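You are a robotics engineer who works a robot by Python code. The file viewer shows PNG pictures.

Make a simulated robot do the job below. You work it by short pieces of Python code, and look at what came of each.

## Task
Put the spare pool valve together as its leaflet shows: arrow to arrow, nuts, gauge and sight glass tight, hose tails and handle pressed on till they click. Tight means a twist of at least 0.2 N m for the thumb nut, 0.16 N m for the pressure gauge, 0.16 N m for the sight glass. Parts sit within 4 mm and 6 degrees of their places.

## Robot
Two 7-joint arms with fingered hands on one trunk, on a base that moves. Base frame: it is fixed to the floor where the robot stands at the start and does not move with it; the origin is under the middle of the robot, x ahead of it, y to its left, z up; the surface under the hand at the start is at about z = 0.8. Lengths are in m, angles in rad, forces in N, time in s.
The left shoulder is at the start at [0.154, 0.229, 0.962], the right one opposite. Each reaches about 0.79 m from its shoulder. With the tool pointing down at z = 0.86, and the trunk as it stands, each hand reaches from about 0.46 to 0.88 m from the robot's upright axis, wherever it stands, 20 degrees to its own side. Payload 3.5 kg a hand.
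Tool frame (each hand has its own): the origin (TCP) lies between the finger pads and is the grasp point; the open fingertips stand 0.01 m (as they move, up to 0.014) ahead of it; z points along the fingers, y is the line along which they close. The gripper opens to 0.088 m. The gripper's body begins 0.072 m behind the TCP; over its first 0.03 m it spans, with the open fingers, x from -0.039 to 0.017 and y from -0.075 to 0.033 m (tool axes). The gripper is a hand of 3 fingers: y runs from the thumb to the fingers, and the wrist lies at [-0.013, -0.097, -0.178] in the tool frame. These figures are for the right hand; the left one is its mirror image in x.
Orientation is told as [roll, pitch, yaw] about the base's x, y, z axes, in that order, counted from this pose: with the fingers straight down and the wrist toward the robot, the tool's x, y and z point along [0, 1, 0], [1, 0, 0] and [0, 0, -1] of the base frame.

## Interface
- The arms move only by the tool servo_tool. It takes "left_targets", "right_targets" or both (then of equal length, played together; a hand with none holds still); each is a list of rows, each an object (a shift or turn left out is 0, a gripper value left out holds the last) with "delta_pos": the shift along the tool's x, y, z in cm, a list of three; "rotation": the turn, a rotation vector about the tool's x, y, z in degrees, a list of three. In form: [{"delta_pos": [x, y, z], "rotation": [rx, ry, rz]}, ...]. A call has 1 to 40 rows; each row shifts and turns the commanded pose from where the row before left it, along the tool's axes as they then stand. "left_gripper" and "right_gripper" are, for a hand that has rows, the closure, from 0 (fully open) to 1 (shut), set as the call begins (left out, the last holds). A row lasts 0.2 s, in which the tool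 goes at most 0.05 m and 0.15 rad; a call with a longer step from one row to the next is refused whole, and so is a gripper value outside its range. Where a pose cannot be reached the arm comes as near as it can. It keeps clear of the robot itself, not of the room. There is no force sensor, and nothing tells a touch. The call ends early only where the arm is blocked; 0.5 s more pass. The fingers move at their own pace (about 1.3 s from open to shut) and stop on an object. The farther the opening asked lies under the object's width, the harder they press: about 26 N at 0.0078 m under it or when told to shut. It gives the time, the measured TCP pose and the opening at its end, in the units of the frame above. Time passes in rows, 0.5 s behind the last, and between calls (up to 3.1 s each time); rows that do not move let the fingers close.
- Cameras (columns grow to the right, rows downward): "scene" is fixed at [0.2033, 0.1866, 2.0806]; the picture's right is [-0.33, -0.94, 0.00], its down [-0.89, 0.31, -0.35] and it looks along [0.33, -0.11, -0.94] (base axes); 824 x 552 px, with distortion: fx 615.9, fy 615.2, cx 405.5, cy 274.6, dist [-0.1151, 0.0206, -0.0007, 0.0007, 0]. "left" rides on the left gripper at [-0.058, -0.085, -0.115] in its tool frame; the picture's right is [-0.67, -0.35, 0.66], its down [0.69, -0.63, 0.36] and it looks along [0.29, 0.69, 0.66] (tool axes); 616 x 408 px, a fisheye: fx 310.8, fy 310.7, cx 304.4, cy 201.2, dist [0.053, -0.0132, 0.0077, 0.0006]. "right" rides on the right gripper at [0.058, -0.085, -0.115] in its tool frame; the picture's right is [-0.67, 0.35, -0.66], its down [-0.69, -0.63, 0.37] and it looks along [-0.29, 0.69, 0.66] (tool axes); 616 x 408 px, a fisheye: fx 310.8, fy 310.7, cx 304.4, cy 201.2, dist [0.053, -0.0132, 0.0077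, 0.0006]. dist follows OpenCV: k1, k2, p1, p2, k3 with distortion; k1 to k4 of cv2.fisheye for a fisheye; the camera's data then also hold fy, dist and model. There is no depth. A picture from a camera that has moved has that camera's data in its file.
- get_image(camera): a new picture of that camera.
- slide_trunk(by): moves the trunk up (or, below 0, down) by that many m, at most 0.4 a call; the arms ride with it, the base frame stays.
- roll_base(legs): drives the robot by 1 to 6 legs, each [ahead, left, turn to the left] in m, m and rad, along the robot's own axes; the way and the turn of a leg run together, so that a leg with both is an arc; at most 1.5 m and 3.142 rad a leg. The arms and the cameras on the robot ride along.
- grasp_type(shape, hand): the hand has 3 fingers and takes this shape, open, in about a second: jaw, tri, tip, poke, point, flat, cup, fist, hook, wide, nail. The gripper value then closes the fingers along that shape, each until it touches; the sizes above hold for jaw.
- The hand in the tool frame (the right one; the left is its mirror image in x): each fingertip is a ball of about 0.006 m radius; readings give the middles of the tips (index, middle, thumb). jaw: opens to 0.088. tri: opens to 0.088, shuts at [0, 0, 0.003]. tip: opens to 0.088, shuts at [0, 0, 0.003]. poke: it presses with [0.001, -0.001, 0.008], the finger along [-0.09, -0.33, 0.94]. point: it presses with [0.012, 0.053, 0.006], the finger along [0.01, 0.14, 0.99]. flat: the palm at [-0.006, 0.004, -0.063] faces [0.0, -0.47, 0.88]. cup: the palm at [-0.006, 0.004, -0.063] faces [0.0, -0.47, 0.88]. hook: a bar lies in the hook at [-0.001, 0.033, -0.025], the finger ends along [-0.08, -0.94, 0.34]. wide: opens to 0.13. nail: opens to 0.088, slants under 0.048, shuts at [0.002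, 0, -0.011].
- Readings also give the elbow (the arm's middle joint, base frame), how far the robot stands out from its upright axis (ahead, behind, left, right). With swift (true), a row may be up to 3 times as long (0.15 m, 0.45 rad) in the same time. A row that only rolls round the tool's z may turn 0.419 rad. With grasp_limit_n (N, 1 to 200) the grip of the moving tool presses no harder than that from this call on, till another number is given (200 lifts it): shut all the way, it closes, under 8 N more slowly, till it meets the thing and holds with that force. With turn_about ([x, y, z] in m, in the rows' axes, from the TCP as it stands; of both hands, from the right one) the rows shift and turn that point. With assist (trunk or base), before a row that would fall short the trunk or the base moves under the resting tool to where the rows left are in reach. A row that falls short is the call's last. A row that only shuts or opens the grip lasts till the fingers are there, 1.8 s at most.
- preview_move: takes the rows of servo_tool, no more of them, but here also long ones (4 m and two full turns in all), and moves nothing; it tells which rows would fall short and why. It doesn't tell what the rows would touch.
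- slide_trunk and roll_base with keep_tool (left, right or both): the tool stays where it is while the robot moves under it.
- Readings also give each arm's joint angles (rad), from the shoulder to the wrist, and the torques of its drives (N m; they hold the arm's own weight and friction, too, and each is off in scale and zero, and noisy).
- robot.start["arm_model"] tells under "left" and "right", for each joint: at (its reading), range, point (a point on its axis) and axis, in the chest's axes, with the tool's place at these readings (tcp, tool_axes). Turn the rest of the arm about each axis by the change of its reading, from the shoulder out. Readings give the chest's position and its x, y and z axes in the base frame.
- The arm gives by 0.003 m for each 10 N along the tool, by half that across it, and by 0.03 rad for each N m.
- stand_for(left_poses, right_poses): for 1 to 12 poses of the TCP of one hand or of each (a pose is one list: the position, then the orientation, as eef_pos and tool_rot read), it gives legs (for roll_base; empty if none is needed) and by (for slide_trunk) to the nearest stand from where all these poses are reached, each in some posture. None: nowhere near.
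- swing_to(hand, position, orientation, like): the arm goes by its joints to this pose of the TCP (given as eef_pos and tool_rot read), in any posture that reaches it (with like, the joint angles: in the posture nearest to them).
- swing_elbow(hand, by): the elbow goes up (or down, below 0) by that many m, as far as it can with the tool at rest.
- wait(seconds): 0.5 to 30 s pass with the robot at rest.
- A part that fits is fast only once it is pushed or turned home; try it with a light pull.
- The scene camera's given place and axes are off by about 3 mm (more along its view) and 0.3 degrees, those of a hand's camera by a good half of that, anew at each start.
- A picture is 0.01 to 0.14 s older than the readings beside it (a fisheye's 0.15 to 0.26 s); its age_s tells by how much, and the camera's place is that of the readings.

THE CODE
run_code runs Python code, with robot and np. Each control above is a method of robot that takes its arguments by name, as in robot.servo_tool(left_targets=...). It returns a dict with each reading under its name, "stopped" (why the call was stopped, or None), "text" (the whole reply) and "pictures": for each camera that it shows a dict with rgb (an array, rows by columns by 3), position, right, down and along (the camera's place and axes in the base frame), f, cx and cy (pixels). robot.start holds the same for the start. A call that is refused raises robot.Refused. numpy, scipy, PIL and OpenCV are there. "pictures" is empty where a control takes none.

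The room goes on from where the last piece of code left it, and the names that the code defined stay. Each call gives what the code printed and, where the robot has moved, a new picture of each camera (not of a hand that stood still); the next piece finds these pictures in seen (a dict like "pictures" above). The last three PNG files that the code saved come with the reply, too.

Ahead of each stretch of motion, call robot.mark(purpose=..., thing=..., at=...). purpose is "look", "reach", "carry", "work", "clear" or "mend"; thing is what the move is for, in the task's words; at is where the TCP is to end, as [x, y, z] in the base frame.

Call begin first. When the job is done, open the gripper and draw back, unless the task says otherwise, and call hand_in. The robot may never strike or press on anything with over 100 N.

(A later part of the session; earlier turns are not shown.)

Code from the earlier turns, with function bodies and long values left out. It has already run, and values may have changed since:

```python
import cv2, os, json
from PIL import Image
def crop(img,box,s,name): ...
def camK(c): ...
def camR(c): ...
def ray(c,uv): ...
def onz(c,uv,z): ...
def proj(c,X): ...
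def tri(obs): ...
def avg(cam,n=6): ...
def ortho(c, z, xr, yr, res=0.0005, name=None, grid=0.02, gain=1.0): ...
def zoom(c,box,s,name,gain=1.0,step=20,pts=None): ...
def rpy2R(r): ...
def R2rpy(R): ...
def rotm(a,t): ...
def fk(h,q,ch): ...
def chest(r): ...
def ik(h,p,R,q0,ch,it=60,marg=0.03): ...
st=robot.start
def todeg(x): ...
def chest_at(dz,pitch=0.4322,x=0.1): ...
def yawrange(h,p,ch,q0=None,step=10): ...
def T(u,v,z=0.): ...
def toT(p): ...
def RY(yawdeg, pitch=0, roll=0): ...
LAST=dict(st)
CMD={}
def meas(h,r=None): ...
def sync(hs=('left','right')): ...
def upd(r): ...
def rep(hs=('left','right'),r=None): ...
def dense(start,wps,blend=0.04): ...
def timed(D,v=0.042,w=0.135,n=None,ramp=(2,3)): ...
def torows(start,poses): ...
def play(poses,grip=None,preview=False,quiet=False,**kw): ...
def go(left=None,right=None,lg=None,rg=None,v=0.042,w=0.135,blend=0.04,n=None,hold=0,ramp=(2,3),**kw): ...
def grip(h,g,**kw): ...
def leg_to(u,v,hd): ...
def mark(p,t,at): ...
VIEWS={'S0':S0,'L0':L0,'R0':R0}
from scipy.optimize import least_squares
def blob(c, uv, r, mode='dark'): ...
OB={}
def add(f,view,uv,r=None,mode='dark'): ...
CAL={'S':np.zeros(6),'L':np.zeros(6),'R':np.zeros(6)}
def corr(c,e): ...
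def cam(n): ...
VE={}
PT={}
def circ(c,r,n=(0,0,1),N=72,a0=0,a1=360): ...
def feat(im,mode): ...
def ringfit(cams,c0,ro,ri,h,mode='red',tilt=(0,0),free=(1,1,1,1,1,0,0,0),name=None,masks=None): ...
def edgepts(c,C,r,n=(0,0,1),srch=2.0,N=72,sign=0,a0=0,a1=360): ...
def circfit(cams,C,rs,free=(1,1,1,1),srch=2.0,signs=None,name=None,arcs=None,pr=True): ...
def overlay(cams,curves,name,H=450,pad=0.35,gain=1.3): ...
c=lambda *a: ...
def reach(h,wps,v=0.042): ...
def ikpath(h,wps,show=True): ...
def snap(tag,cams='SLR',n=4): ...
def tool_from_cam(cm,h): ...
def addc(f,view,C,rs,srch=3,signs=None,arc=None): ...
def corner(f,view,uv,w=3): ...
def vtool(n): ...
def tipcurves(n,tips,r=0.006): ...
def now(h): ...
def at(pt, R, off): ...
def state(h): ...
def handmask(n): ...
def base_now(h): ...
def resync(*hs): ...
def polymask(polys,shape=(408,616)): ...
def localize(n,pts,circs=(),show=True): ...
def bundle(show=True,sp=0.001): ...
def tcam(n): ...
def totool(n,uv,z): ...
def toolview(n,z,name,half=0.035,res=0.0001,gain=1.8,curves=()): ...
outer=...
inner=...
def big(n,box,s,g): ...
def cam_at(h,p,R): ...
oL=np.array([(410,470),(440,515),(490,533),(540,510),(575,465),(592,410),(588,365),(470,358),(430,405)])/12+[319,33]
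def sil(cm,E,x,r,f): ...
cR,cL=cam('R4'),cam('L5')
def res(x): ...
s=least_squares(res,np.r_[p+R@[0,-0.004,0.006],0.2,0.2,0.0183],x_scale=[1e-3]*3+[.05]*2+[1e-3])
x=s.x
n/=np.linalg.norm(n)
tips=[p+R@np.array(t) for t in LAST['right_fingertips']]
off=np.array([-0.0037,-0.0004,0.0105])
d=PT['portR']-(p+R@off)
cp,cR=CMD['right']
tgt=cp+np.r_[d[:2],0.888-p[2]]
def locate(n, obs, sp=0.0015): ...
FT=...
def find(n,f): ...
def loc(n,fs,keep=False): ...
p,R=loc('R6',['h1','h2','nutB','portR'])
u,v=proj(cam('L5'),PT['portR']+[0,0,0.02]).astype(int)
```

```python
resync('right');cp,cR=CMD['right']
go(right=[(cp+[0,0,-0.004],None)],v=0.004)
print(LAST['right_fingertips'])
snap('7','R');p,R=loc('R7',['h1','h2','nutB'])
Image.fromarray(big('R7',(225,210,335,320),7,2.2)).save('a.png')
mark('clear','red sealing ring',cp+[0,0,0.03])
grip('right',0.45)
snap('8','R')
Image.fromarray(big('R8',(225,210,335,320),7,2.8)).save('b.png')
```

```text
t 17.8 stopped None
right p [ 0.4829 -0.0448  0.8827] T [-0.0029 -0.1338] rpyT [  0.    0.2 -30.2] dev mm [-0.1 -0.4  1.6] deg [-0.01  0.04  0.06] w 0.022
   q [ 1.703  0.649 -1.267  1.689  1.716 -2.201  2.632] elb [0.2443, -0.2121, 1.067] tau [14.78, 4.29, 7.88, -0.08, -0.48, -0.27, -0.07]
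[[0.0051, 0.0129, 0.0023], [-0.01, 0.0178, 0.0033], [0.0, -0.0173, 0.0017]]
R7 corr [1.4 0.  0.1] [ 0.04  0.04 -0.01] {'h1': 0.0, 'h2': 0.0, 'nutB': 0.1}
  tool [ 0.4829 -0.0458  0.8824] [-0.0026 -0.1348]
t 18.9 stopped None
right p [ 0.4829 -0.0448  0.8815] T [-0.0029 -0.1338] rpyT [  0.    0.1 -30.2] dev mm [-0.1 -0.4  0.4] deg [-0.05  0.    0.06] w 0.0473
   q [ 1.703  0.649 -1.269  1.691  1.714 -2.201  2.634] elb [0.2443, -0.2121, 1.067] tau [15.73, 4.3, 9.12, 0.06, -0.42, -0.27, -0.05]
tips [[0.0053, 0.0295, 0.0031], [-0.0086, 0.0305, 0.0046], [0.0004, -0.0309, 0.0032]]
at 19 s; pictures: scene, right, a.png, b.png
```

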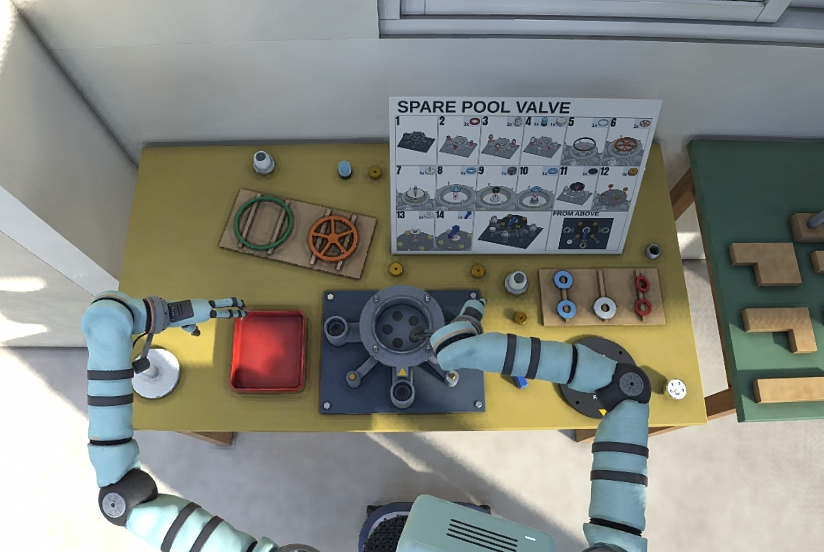

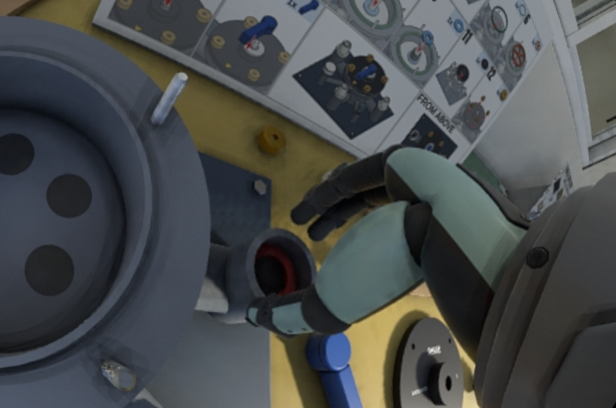

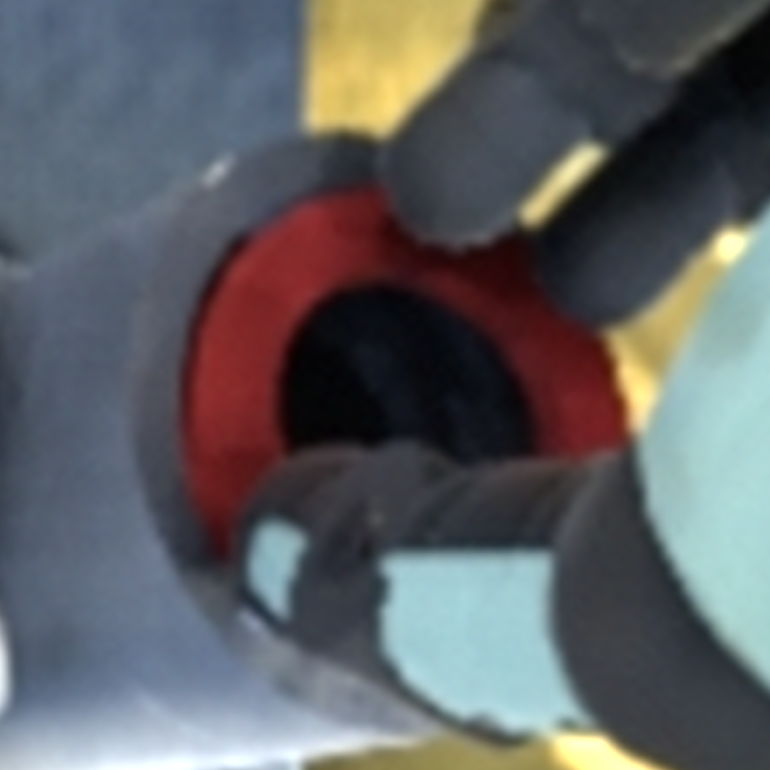

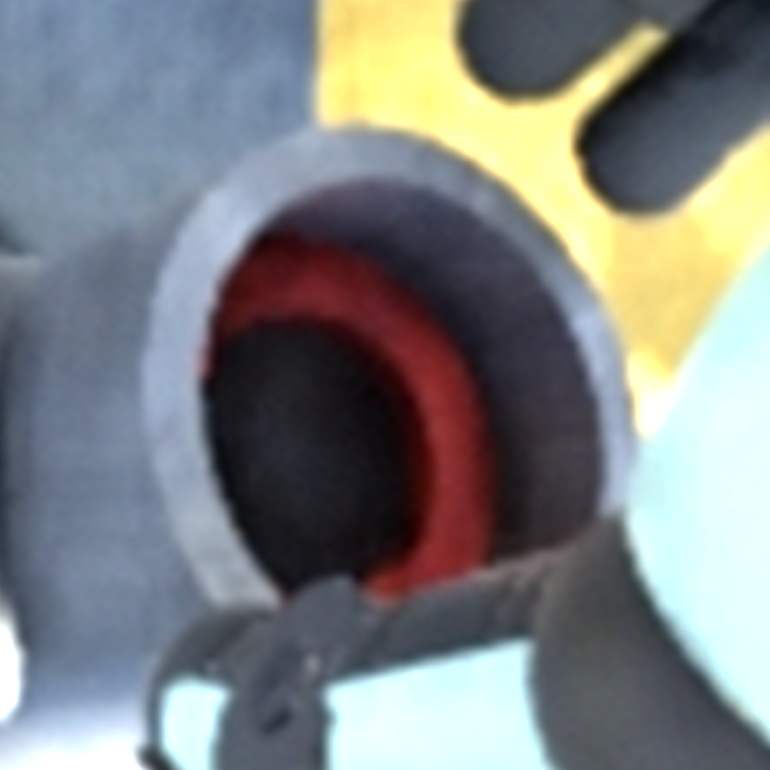

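```python
p,R=loc('R8',['h1','h2','nutB','portR'],keep=True)
for z in (0.858,0.855,0.852):
    x=circfit(c('R8'),np.r_[PT['portR'][:2],z],[0.0184,0.012],free=(0,0,1,0),srch=2)
overlay(c('R8'),[circ(x[:3],0.0184),circ(x[:3],0.012)],'a.png',600,0.3,2)
r2=ringfit(c('S1','S4','R0','R1'),T(0.099,-0.532,0.817),0.0184,0.0115,0.004,tilt=(-0.15,-0.45),name='b.png')
r3=ringfit(c('S0','S4','R1'),T(0.044,-0.527,0.82),0.0184,0.0115,0.004,name='c.png')
```

```text
R8 corr [1.1 0.5 1. ] [ 0.06 -0.02 -0.03] {'h1': 0.0, 'h2': 0.1, 'nutB': 0.3, 'portR': 0.1}
  tool [ 0.4832 -0.0458  0.8801] [-0.0022 -0.1346]
c [ 0.4798 -0.0477  0.8578] T [-0.0049 -0.1375] r [18.4 12. ] med 0.3 81
c [ 0.4798 -0.0477  0.8578] T [-0.0049 -0.1375] r [18.4 12. ] med 0.31 80
c [ 0.4798 -0.0477  0.8524] T [-0.0049 -0.1375] r [18.4 12. ] med 0.54 33
c [ 0.4526 -0.456   0.818 ] T [ 0.1002 -0.533 ] tilt u,v [ -0.1 -24.5] ro,ri,h [18.4 11.5  4. ] rms 0.157
c [ 0.4023 -0.4322  0.8201] T [ 0.045  -0.5266] tilt u,v [-1.3 -3.9] ro,ri,h [18.4 11.5  4. ] rms 0.141
at 19 s; pictures: a.png, b.png, c.png
```

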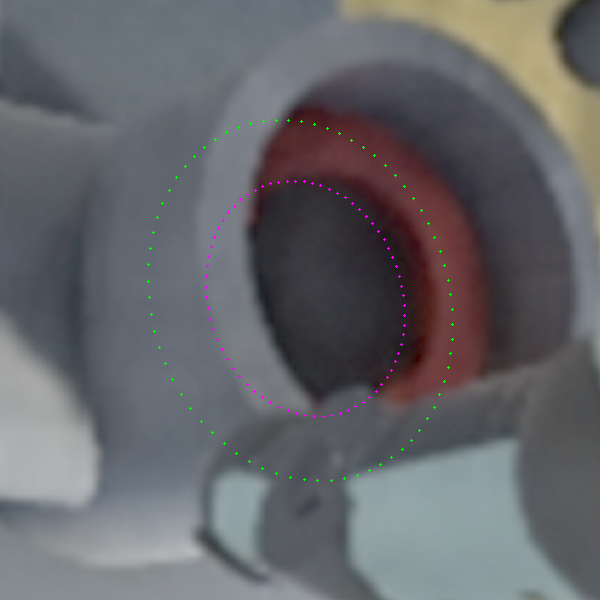

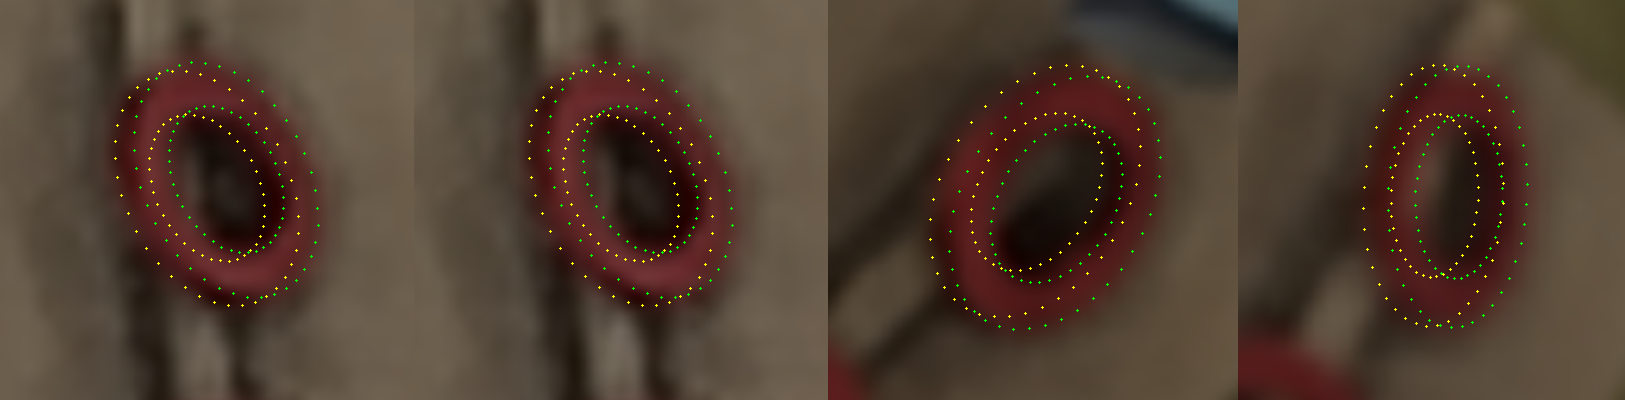

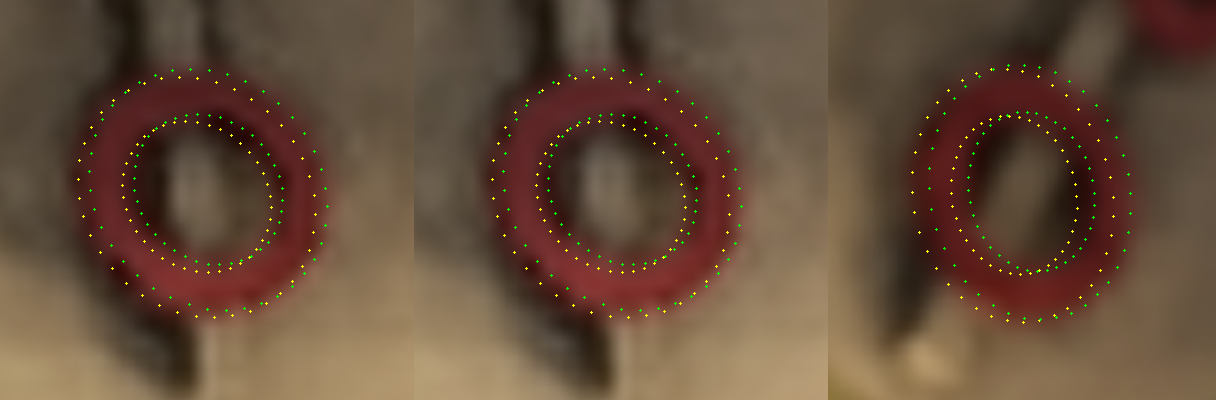

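```python
resync('right');cp,cR=CMD['right']
R=RY(60);g=at([0.4023,-0.4322,0.820],R,[-0.001,0.0,0.002])
wps=[(cp+[0,0,0.05],None),(g+[0,0,0.09],RY(45)),(g+[0,0,0.035],R)]
ikpath('right',wps+[(g,R)])
reach('right',wps+[(g,R)])
```

```text
[-0.003 -0.133  0.931] e 0.0002 [ 1.79  0.68 -1.24  1.67  1.83 -2.25  2.62] elb [-0.18 -0.37  1.1 ]
[ 0.044 -0.526  0.912] e 0.0000 [ 1.17  1.21 -0.49  0.96  2.23 -1.65 -0.38] elb [-0.29 -0.55  1.03]
[ 0.044 -0.526  0.857] e 0.0000 [ 1.21  1.07 -0.48  0.68  2.29 -1.81 -0.72] elb [-0.26 -0.52  1.02]
[ 0.044 -0.526  0.822] e 0.0001 [ 1.17  1.03 -0.48  0.64  2.25 -1.75 -0.81] elb [-0.26 -0.51  1.  ]
every row is in reach
at 19 s; pictures: scene
```

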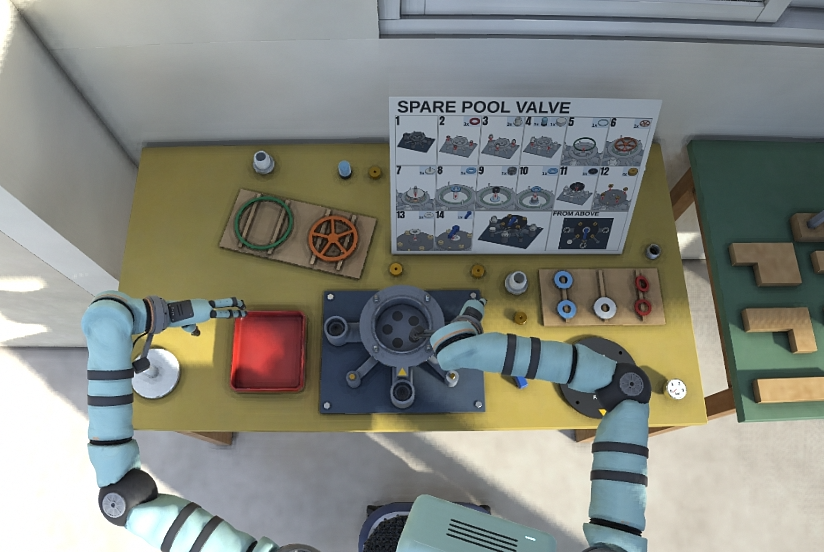

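```python
R=RY(57);g=at([0.4023,-0.4322,0.820],R,[-0.001,0.0,0.002])
mark('reach','red sealing ring',g)
go(right=[(cp+[0,0,0.05],None),(g+[0,0,0.08],RY(45)),(g+[0,0,0.025],R)],rg=0.42)
snap('9','SR')
zoom(VIEWS['S9'],(450,310,490,350),16,'a.png',1.5,10)
zoom(VIEWS['R9'],(0,0,400,408),3.2,'b.png',1.4)
```

```text
t 22.4 stopped None
right p [ 0.4037 -0.4325  0.8473] T [ 0.0464 -0.5264] rpyT [-0.1 -0.1 57.3] dev mm [ 2.  -1.1  0.3] deg [-0.02 -0.16  0.26] w 0.0508
   q [ 1.157  1.091 -0.48   0.761  2.269 -1.73  -0.689] elb [0.0971, -0.3339, 1.0114] tau [14.29, 9.4, 5.96, 1.58, 0.17, 0.25, -0.03]
at 22 s; pictures: scene, right, a.png, b.png
```

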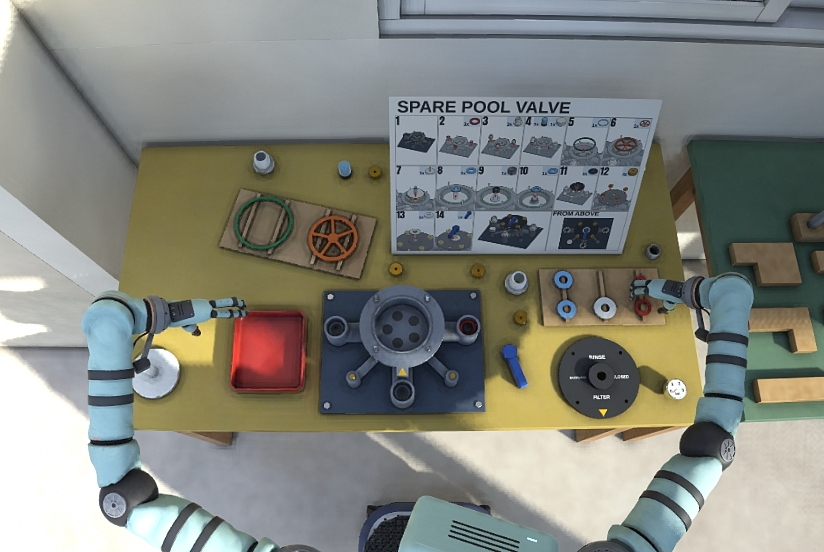

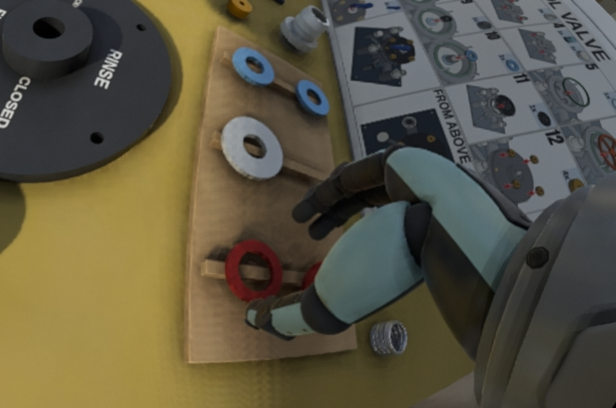

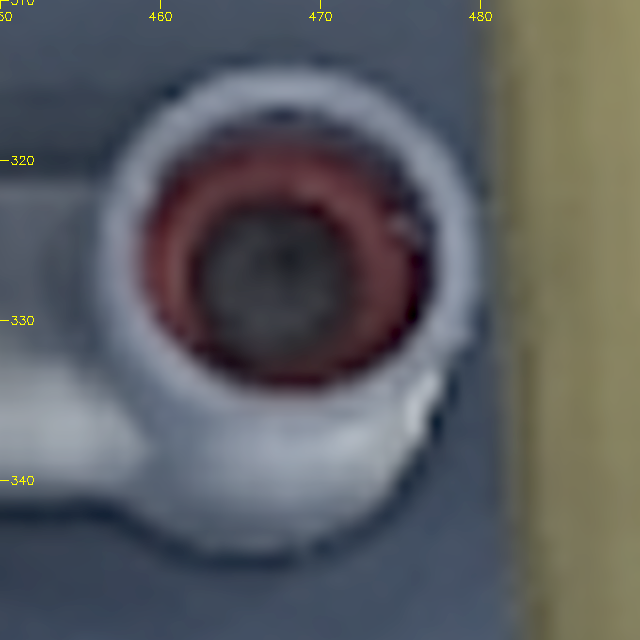

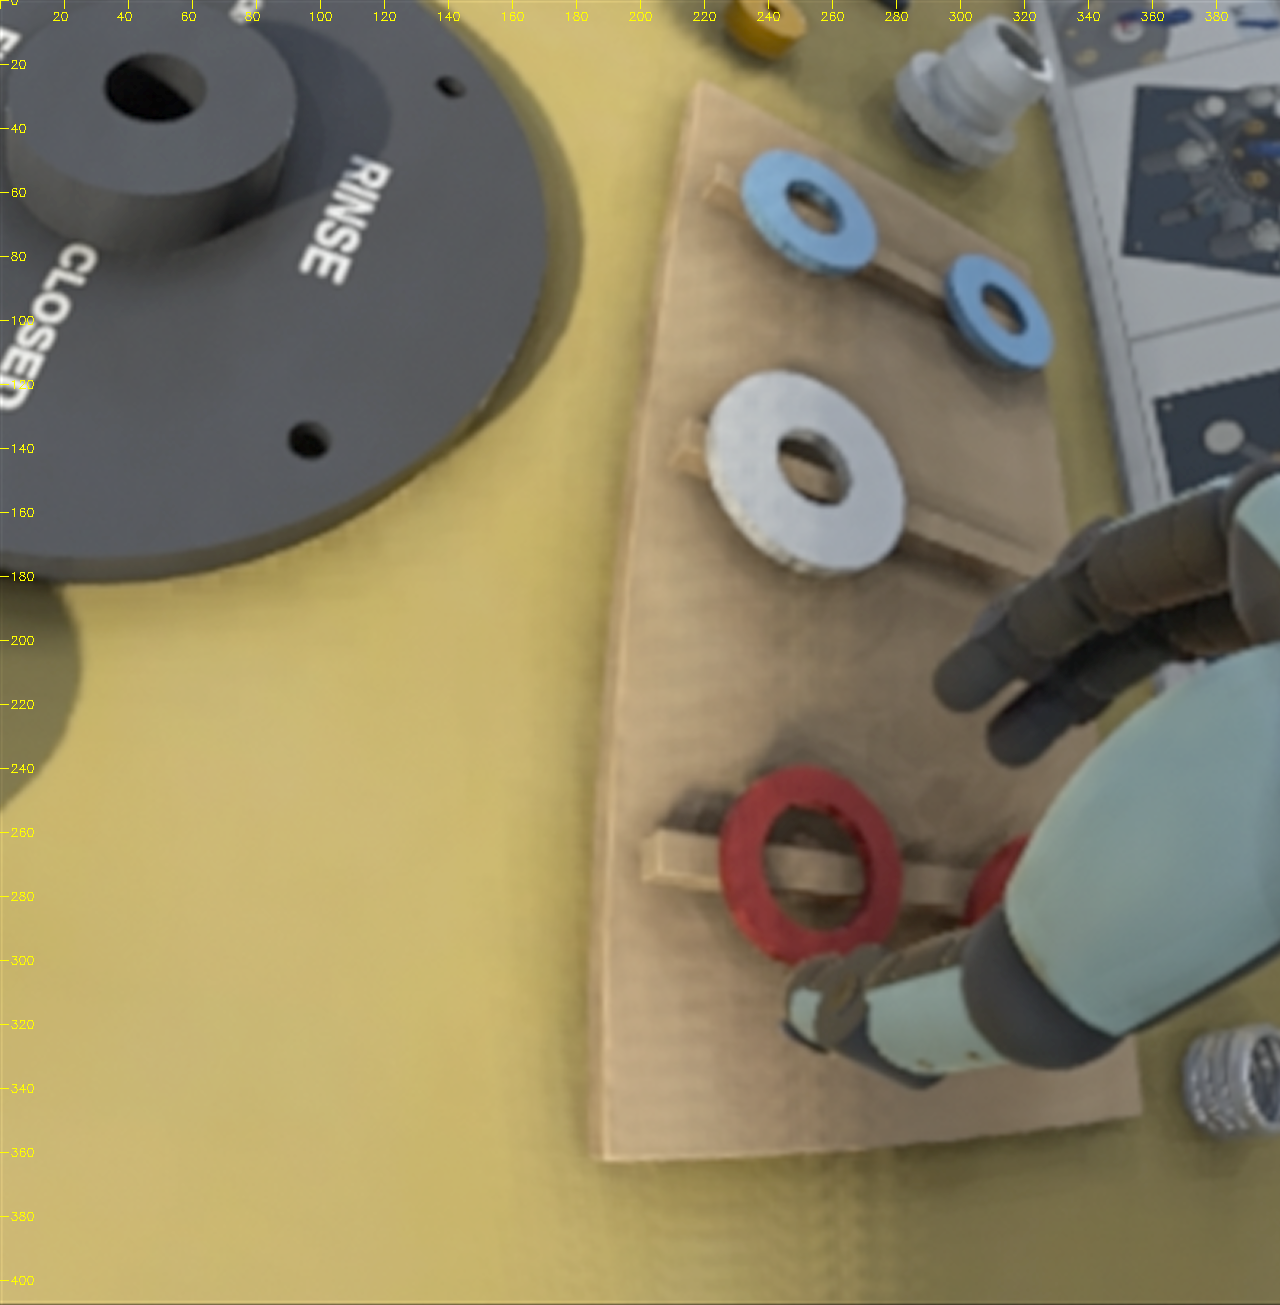

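```python
v='R9'
add('lidFL',v,(141,27),4);add('lidFR',v,(96.5,137.8),6);add('lidhole',v,(48.7,27.5));add('tail1',v,(318,15));add('fa2',v,(360.8,125))
add('blue1',v,(312.8,96.3));add('blue2',v,(254.2,64.6))
for f in['h1','h2','nutB','portR']:OB[f]['R8']=OB[f].get('R8',find('R8',f))
bundle(['lidFL','lidFR','lidhole','tail1','fa2','blue1','blue2','portR','portF','portL'])
m=polymask([[(244,310),(252,297),(275,293),(300,288),(312,260),(400,260),(400,340),(244,340)]])
r3=ringfit(c('R9'),r3[0],0.0184,0.0118,0.004,free=(1,1,1,1,1,0,0,0),masks=[m])
r3=ringfit(c('R9','S4','R1'),r3[0],0.0184,0.0118,0.004,free=(1,1,1,1,1,0,0,0),masks=[m,None,None],name='a.png')
p,R=vtool(v);print(p,R.T@(r3[0]-p))
overlay(c(v),tipcurves(v,LAST['right_fingertips']),'b.png',700,0.2,1.6)
```

```text
S [ 1.9 -0.5  2.5] [0.   0.11 0.26]
L [1.5 1.8 0.5] [-0.09  0.21  0.18]
R [ 0.9 -0.8 -3.6] [-0.1  -0.01 -0.04]
L0 [-0.7  0.1  0.1] [ 0.02 -0.03  0.04] rms 0.3
L1 [ 0.9  0.9 -0.4] [-0.04  0.11  0.06] rms 0.19
L2 [0.  0.5 0.8] [-0.06 -0.05  0.04] rms 0.09
L5 [ 0.3 -0.9 -0.5] [ 0.03  0.07 -0.06] rms 0.13
R0 [ 0.1  0.1 -0.5] [ 0.03 -0.03 -0.04] rms 0.15
R1 [-0.9  0.3 -0.1] [-0.03  0.   -0.04] rms 0.14
R2 [-1.3 -1.1  0.6] [-0.13 -0.18  0.1 ] rms 0.16
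R3 [ 0.8  0.5 -0.4] [ 0.02  0.06 -0.  ] rms 0.13
R4 [-0.8 -0.4 -0.3] [ 0.01  0.03 -0.12] rms 0.15
R8 [0.4 0.3 0.7] [ 0.04 -0.01 -0.04] rms 0.07
R9 [ 1.9  0.1 -0.6] [0.02 0.12 0.13] rms 0.3
lidFL     [ 0.3617 -0.2465  0.8097] [-0.053  -0.3637] {'S1': 0.2, 'R0': 0.1, 'R1': 0.2, 'L5': 0.0, 'R9': 0.2}
lidFR     [ 0.3285 -0.3446  0.8096] [-0.053  -0.4672] {'S1': 0.2, 'R1': 0.2, 'R9': 0.1}
lidhole   [ 0.2963 -0.2786  0.8246] [-0.1046 -0.415 ] {'S1': 0.2, 'R1': 0.2, 'R9': 0.2}
blue1     [ 0.5189 -0.292   0.8203] [ 0.1105 -0.3564] {'S1': 0.0, 'R0': 0.1, 'R1': 0.1, 'L1': 0.2, 'R2': 0.2, 'R3': 0.2, 'R9': 0.3}
blue2     [ 0.4547 -0.2716  0.8202] [ 0.0432 -0.3576] {'S1': 0.2, 'R0': 0.1, 'R1': 0.0, 'L1': 0.1, 'R9': 0.1}
tail1     [ 0.5463 -0.192   0.8498] [ 0.1044 -0.2529] {'S1': 0.3, 'L0': 1.1, 'R0': 0.1, 'L1': 0.3, 'R1': 0.3, 'L5': 0.3, 'R9': 0.6}
portR     [ 0.479  -0.0475  0.8708] [-0.0056 -0.1376] {'S2': 0.0, 'L0': 0.0, 'L1': 0.1, 'R1': 0.3, 'R4': 0.1, 'R8': 0.0}
portF     [0.3978 0.1229 0.8708] [-0.1372 -0.0022] {'S2': 0.0, 'L1': 0.0}
fa2       [ 0.5901 -0.3123  0.8178] [ 0.1844 -0.3528] {'R2': 0.3, 'R1': 0.1, 'R0': 0.1, 'S1': 0.3, 'L1': 0.1, 'R3': 0.2, 'R9': 0.9}
portL     [0.5671 0.2079 0.8697] [-0.0041  0.1326] {'S2': 0.0, 'L2': 0.2, 'L5': 0.2}
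c [ 0.4025 -0.4337  0.8191] T [ 0.0457 -0.5279] tilt u,v [0.2 0.9] ro,ri,h [18.4 11.8  4. ] rms 0.06
c [ 0.403  -0.4336  0.8183] T [ 0.0461 -0.5277] tilt u,v [-0.   0.1] ro,ri,h [18.4 11.8  4. ] rms 0.102
[ 0.405  -0.4339  0.8485] [ 0.0015 -0.0015  0.0301]
at 22 s; pictures: a.png, b.png
```

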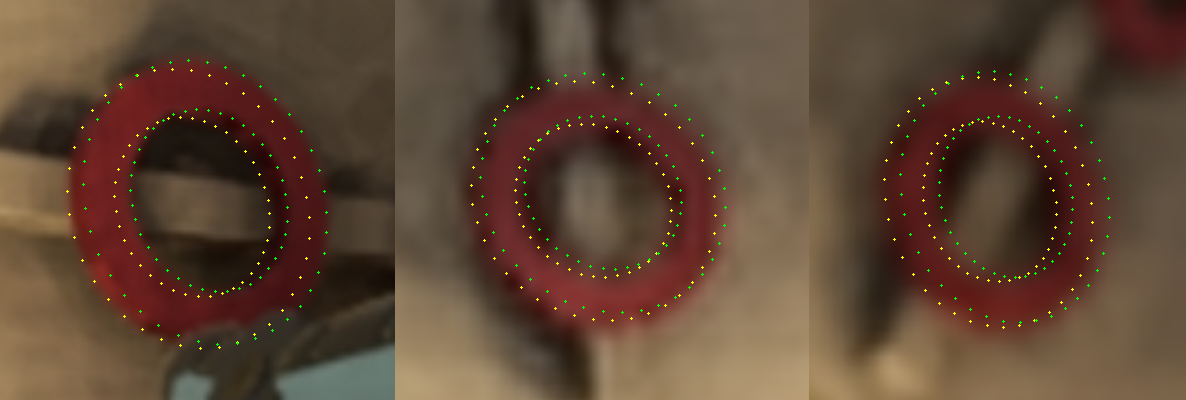

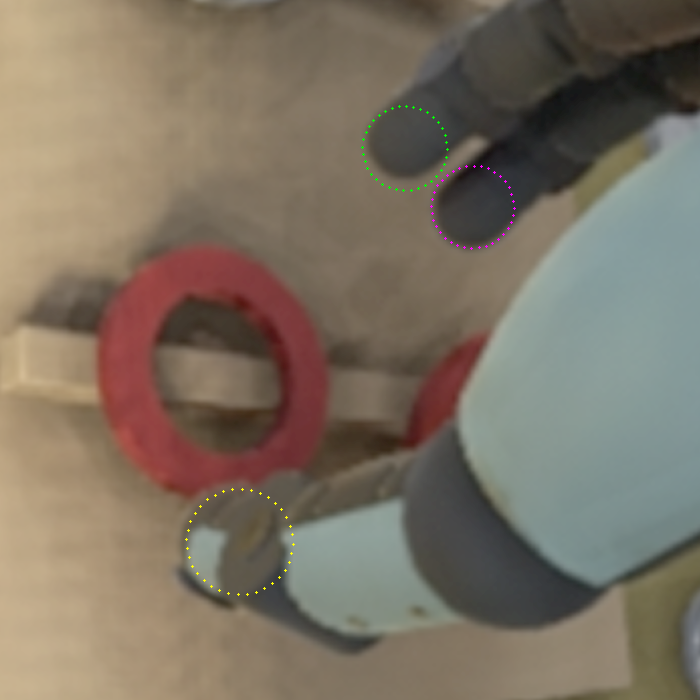

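```python
def shift(h,dw=None,dt=None,R=None,**kw):
    resync(h);cp,cR=CMD[h];d=np.array(dw,float) if dw is not None else cR@np.array(dt,float)
    return go(**{h:[(cp+d,R)]},**kw)
shift('right',dt=[0.0025,-0.0015,0.0268],v=0.015)
snap('10','R');p,R=loc('R10',['lidFL','lidFR'])
print('ring in tool',R.T@(r3[0]-p))
Image.fromarray(big('R10',(225,195,345,335),6,2.)).save('a.png')
```

```text
t 23.8 stopped None
right p [ 0.4009 -0.4294  0.8188] T [ 0.0428 -0.5244] rpyT [-0.2  0.  57.3] dev mm [-0.2  2.4 -1.4] deg [-0.12  0.    0.09] w 0.0508
   q [ 1.105  1.068 -0.468  0.77   2.241 -1.674 -0.737] elb [0.0946, -0.3304, 0.9994] tau [13.18, 10.46, 6.32, 1.9, 0.19, 0.28, -0.02]
R10 corr [-1.7 -0.9  3. ] [-0.13  0.02  0.01] {'lidFL': 3.2, 'lidFR': 0.3}
  tool [ 0.4028 -0.4294  0.8154] [ 0.0446 -0.5237]
ring in tool [-0.0035 -0.0025 -0.0029]
at 24 s; pictures: scene, right, a.png
```

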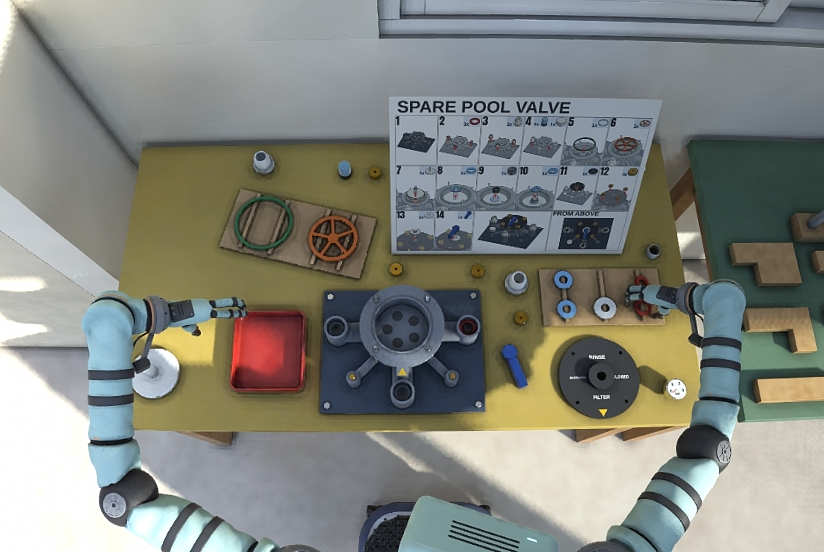

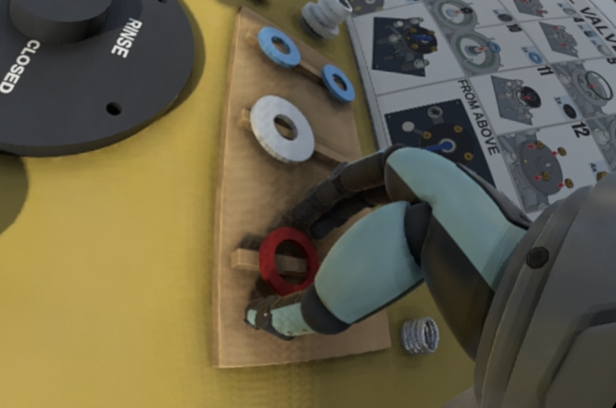

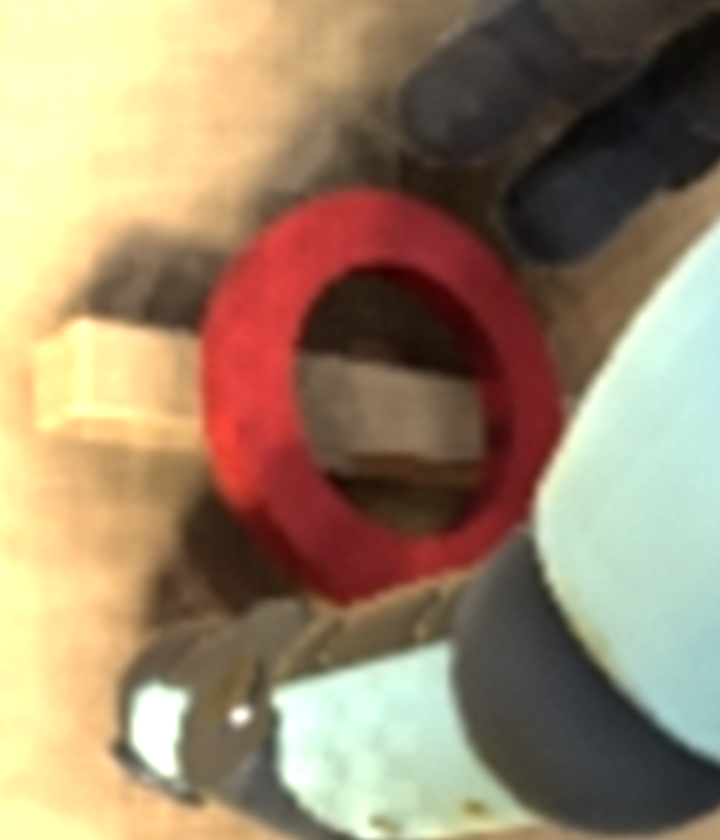

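```python
VE['R10']=np.zeros(6)
locate('R10',{'lidFR':blob(cam('R10'),(113.5,108.5),6),'blue1':(339,82),'blue2':(280,45.8)})
p,R=vtool('R10');print(R.T@(r3[0]-p))
m=polymask([[(244,310),(252,297),(275,293),(300,288),(312,260),(400,260),(400,340),(244,340)]])
rr=ringfit(c('R10'),r3[0],0.0184,0.0118,0.004,free=(1,1,1,0,0,0,0,0),masks=[m],name='a.png');print(R.T@(rr[0]-p))
rr=ringfit(c('R10'),r3[0],0.0184,0.0118,0.004,free=(1,1,0,0,0,0,0,0),masks=[m]);print(R.T@(rr[0]-p))
print(now('right')[0],LAST['right_fingertips'])
```

```text
R10 corr [ 0.8  0.6 -0.5] [ 0.16  0.03 -0.09] {'lidFR': 0.3, 'blue1': 0.1, 'blue2': 0.9}
  tool [ 0.4021 -0.4315  0.819 ] [ 0.0446 -0.5259]
[-0.0022 -0.0007  0.0007]
c [ 0.4018 -0.4333  0.8194] T [ 0.0449 -0.5278] tilt u,v [0. 0.] ro,ri,h [18.4 11.8  4. ] rms 0.083
[-0.0012 -0.0014 -0.0003]
c [ 0.4027 -0.4332  0.8183] T [ 0.0456 -0.5274] tilt u,v [0. 0.] ro,ri,h [18.4 11.8  4. ] rms 0.085
[-0.0016 -0.0007  0.0007]
[ 0.4018 -0.4309  0.8182] [[0.0046, 0.0308, 0.0035], [-0.0092, 0.0316, 0.003], [-0.0003, -0.0322, 0.0027]]
at 24 s; pictures: a.png
```

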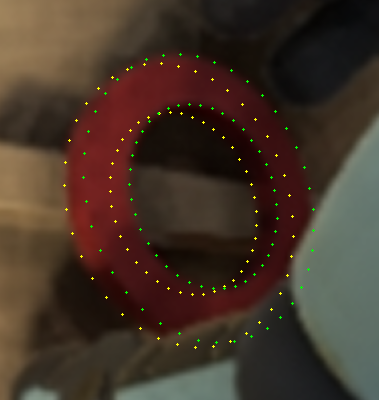

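```python
cp,cR=CMD['right']
play({'right':[(cp+[0,0,0.002],cR)]},{'right':0.47},quiet=True)
grip('right',1.0,grasp_limit_n=5)
snap('11','R')
m=polymask([[(250,300),(258,287),(275,280),(300,278),(312,260),(400,260),(400,340),(244,340)]])
tc=tcam('R11')
rr=ringfit([tc],np.r_[0,0,0.002],0.0184,0.0118,0.004,free=(1,1,1,1,1,0,0,0),masks=[m],name='a.png');print(rr[:2])
Image.fromarray(big('R11',(225,195,345,335),6,2.)).save('b.png')
```

```text
t 26.0 stopped None
right p [ 0.4013 -0.4321  0.82  ] T [ 0.044  -0.5268] rpyT [-0.1 -0.1 57.1] dev mm [ 0.2 -0.3 -2.2] deg [ 0.05  0.06 -0.08] w 0.0295
   q [ 1.11   1.07  -0.469  0.764  2.243 -1.679 -0.733] elb [0.0985, -0.3298, 0.9984] tau [13.53, 10.08, 6.28, 1.73, 0.24, 0.19, -0.05]
tips [[0.0054, 0.0206, 0.0025], [-0.0106, 0.0201, 0.0036], [0.0012, -0.0217, 0.0034]]
c [ 0.0005 -0.0062 -0.005 ] T [-0.4722 -0.2519] tilt u,v [ 3.8 -3.2] ro,ri,h [18.4 11.8  4. ] rms 0.107
(array([ 0.0005, -0.0062, -0.005 ]), array([ 0.045 , -0.0744,  0.9962]))
at 26 s; pictures: scene, right, a.png, b.png
```

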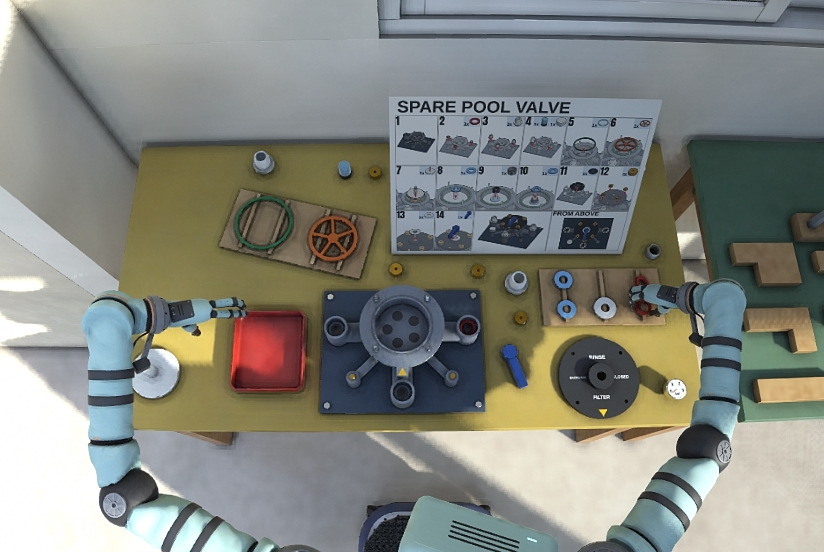

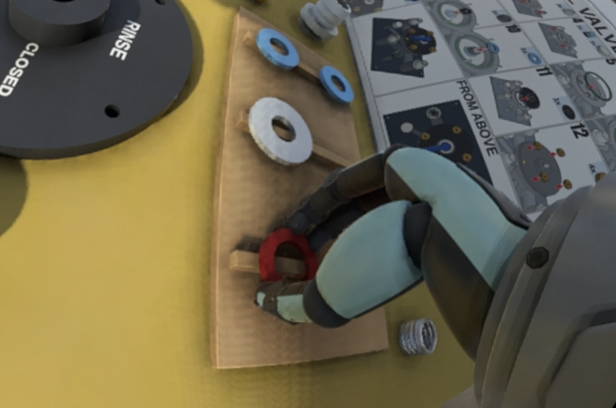

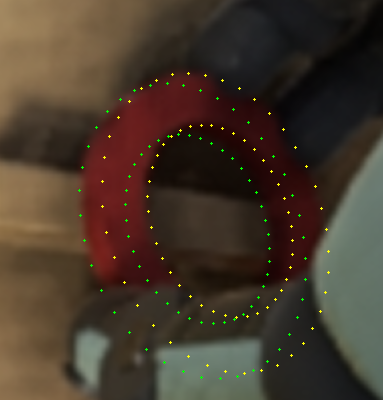

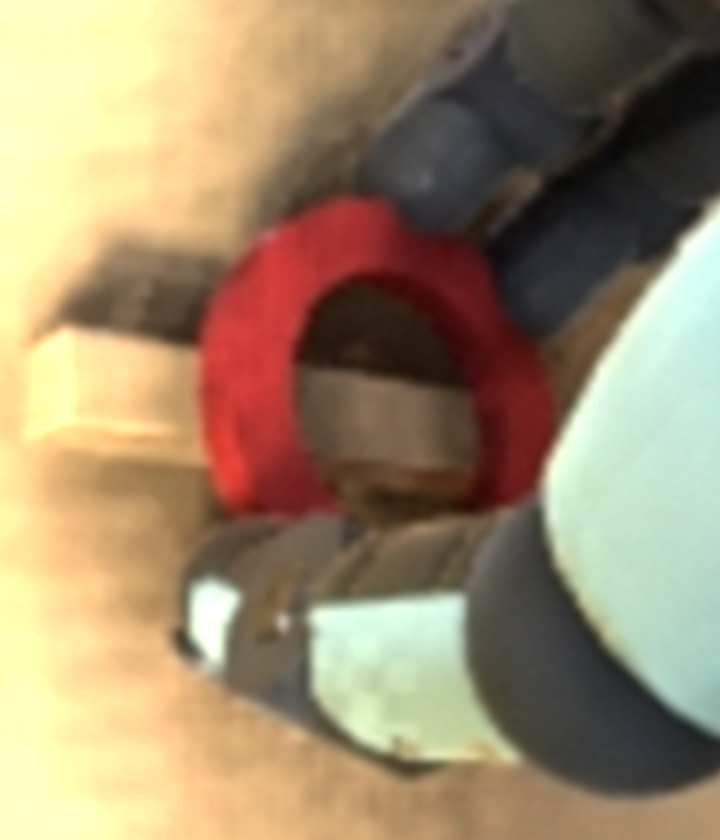

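```python
resync('right');cp,cR=CMD['right']
R=RY(70);off=np.array([-0.0015,-0.0005,0.002]);g=at(np.r_[PT['portF'][:2],0.888],R,off)
mark('carry','red sealing ring',g-[0,0,0.01])
go(right=[(cp+[0,0,0.09],None),(g+[0,0,0.04],R),(g,R)],grasp_limit_n=2.5)
print(LAST['right_fingertips'])
snap('12','LR')
Image.fromarray(big('R12',(205,195,345,335),6,2.)).save('a.png')
u,v=proj(cam('L5'),PT['portF']+[0,0,0.015]).astype(int)
Image.fromarray(big('L12',(u-35,v-35,u+35,v+35),12,1.6)).save('b.png')
```

```text
t 30.3 stopped None
right p [0.3946 0.1267 0.8914] T [-0.1415  0.0004] rpyT [ 0.2  0.1 70.1] dev mm [-2.3  2.4  1.4] deg [0.06 0.17 0.09] w 0.028
   q [ 1.463  0.574 -0.983  1.962  1.592 -1.473  0.81 ] elb [0.2316, -0.212, 1.0016] tau [13.72, 3.57, 9.18, 0.73, -0.14, 0.24, -0.08]
[[0.0054, 0.0206, 0.0025], [-0.0088, 0.0209, 0.0039], [-0.0004, -0.0234, 0.0031]]
at 30 s; pictures: scene, right, a.png, b.png
```

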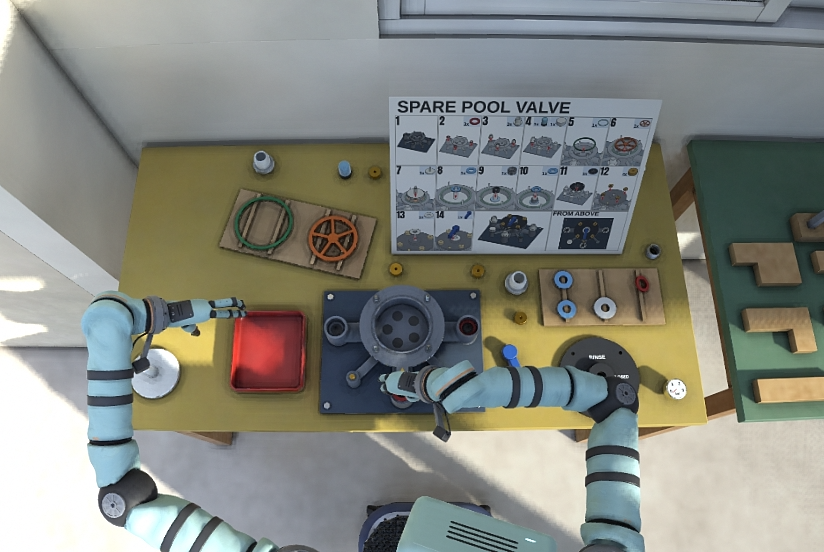

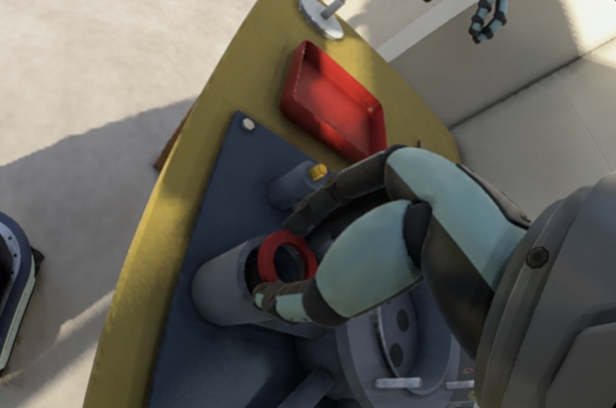

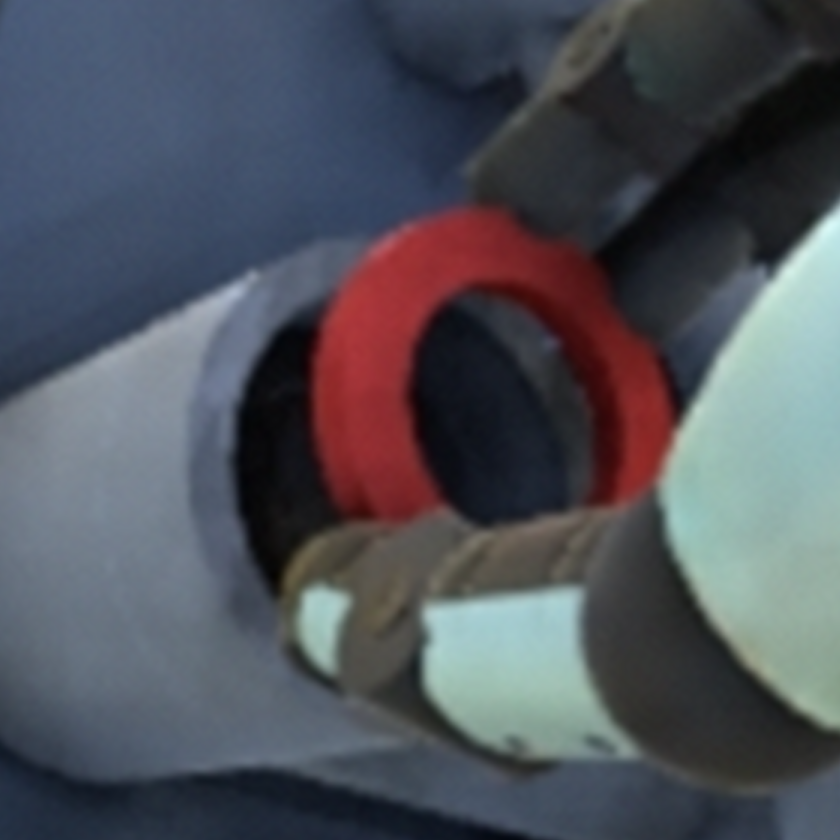

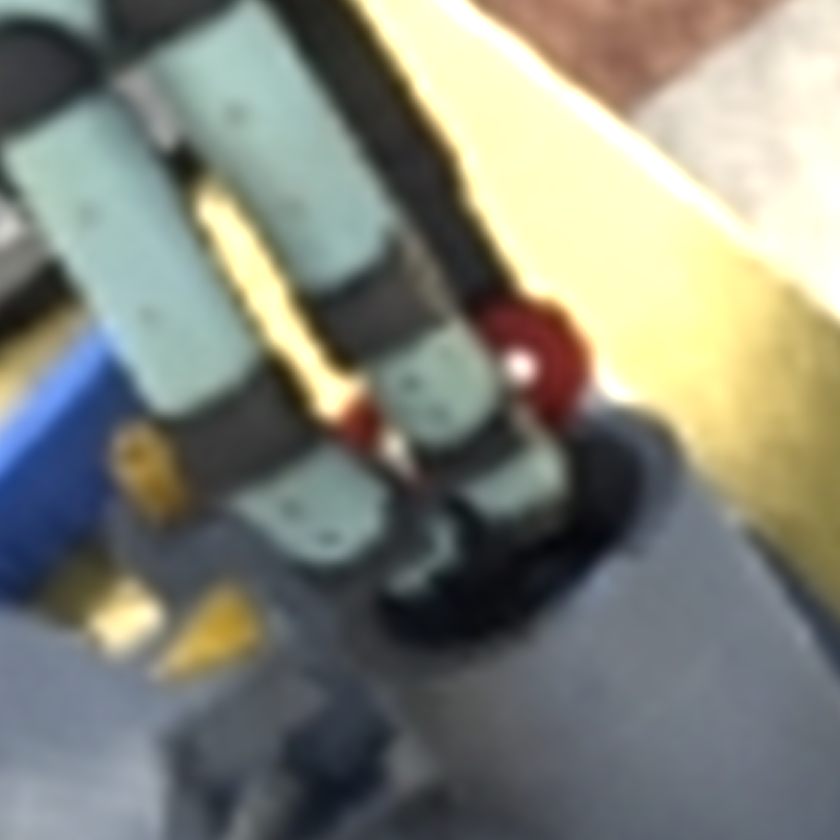

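```python
VIEWS['S12']=avg('scene',4)
def silfit(cm,C,ro,ri,h,mask,mode='red',free=(1,1,1,0,0),n0=(0,0,1),srch=2.5,name=None,inner=True):
    # fit of a flat ring by its sharp silhouette edges (luminance+colour gradient), skipping masked pixels
    x=np.r_[C,np.array(n0[:2])/n0[2]*0.02];fr=np.array(free,bool);F=feat(cm['rgb'],mode).astype('f');cp=np.array(cm['position'])
    def nrm(x):n=np.r_[x[3:5]/0.02,1];return n/np.linalg.norm(n)
    def rad(x,d,f):
        n=nrm(x);rs=[]
        for s in(-.5,-.25,0,.25,.5):
            cc=x[:3]+s*h*n;t=((cc-cp)@n)/(d@n);rs.append(np.linalg.norm(cp+d*t[:,None]-cc,axis=1))
        return f(rs,axis=0)
    for it in range(4):
        n=nrm(x);E=[];c0=proj(cm,x[:3])
        for r,f,sg in((ro,np.min,-1),(ri,np.max,1))[:2 if inner else 1]:
            A=proj(cm,circ(x[:3]+h/2*n,r,n,90));B=proj(cm,circ(x[:3]-h/2*n,r,n,90))
            far=np.linalg.norm(A-c0,axis=1)>np.linalg.norm(B-c0,axis=1);uv=np.where((far==(sg<0))[:,None],A,B)
            nr=uv-c0;nr/=np.linalg.norm(nr,axis=1,keepdims=True);s=np.arange(-srch-1,srch+1.01,0.1);G=(uv[:,None]+s[None,:,None]*nr[:,None]).astype('f')
            im=cv2.remap(F,G[...,0],G[...,1],cv2.INTER_CUBIC);g=sg*(im[:,20:]-im[:,:-20]);k=g.argmax(1)
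            e=uv+s[10:-10][k][:,None]*nr;ok=(k>0)&(k<g.shape[1]-1)&(g.max(1)>0.3*np.percentile(g.max(1),80))
            ei=np.clip(np.round(e).astype(int),0,[615,407]) if mask is not None else None
            if mask is not None:ok&=mask[ei[:,1],ei[:,0]]>0
            E.append((e[ok],ray(cm,e[ok]),r,f))
        def res(y):
            z=x.copy();z[fr]=y[:-1];return np.concatenate([(rad(z,d,f)-r-(y[-1] if f is np.min else -y[-1]))*1e3 for e,d,r,f in E]+[[y[-1]*2e3]])
        s_=least_squares(res,np.r_[x[fr],0],x_scale=1e-3,loss='cauchy',f_scale=0.2);x[fr]=s_.x[:-1]
    n=nrm(x);print('sil',x[:3],n.round(3),'bleed',round(s_.x[-1]*1e3,2),'med',np.median(np.abs(s_.fun)).round(2),len(s_.fun))
    if name:overlay([cm],[circ(x[:3]+s*h*n,r,n,40) for r in(ro,ri) for s in(.5,-.5)],name,700,0.3,1.8)
    return x[:3],n
m12=polymask([[(250,300),(256,280),(275,279),(304,277),(312,260),(400,260),(400,340),(244,340)],[(286,222),(288,233),(297,239),(304,247),(312,255),(320,258),(340,220)]])
tc=tcam('R12')
a,n=silfit(tc,np.r_[-0.001,-0.001,0.002],0.0184,0.0118,0.004,m12,free=(1,1,1,1,1))
a,n=silfit(tc,np.r_[-0.001,-0.001,0.002],0.0184,0.0118,0.004,m12,name='a.png')
locate('R12',{'boltNL':blob(cam('R12'),(247.5,124.5),6,'bright'),'gstud':(321.5,170)})
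x=circfit(c('R12'),PT['portF'],[0.024,0.0191],free=(1,1,0,0),srch=3,signs=[0,1],name='b.png')
zoom(VIEWS['S12'],(375,365,430,420),14,'c.png',1.5,10)
```

```text
sil [-0.0004 -0.0044 -0.0026] [0.036 0.02  0.999] bleed 0.61 med 0.15 91
sil [-0.0035  0.0002  0.0036] [0. 0. 1.] bleed 0.23 med 0.19 83
R12 corr [-1.9 -1.1  1. ] [-0.03 -0.04 -0.09] {'boltNL': 0.9, 'gstud': 0.5}
  tool [0.3948 0.1282 0.89  ] [-0.1417  0.0018]
c [0.398  0.1234 0.8708] T [-0.1372 -0.0017] r [24.  19.1] med 0.3 77
at 30 s; pictures: a.png, b.png, c.png
```

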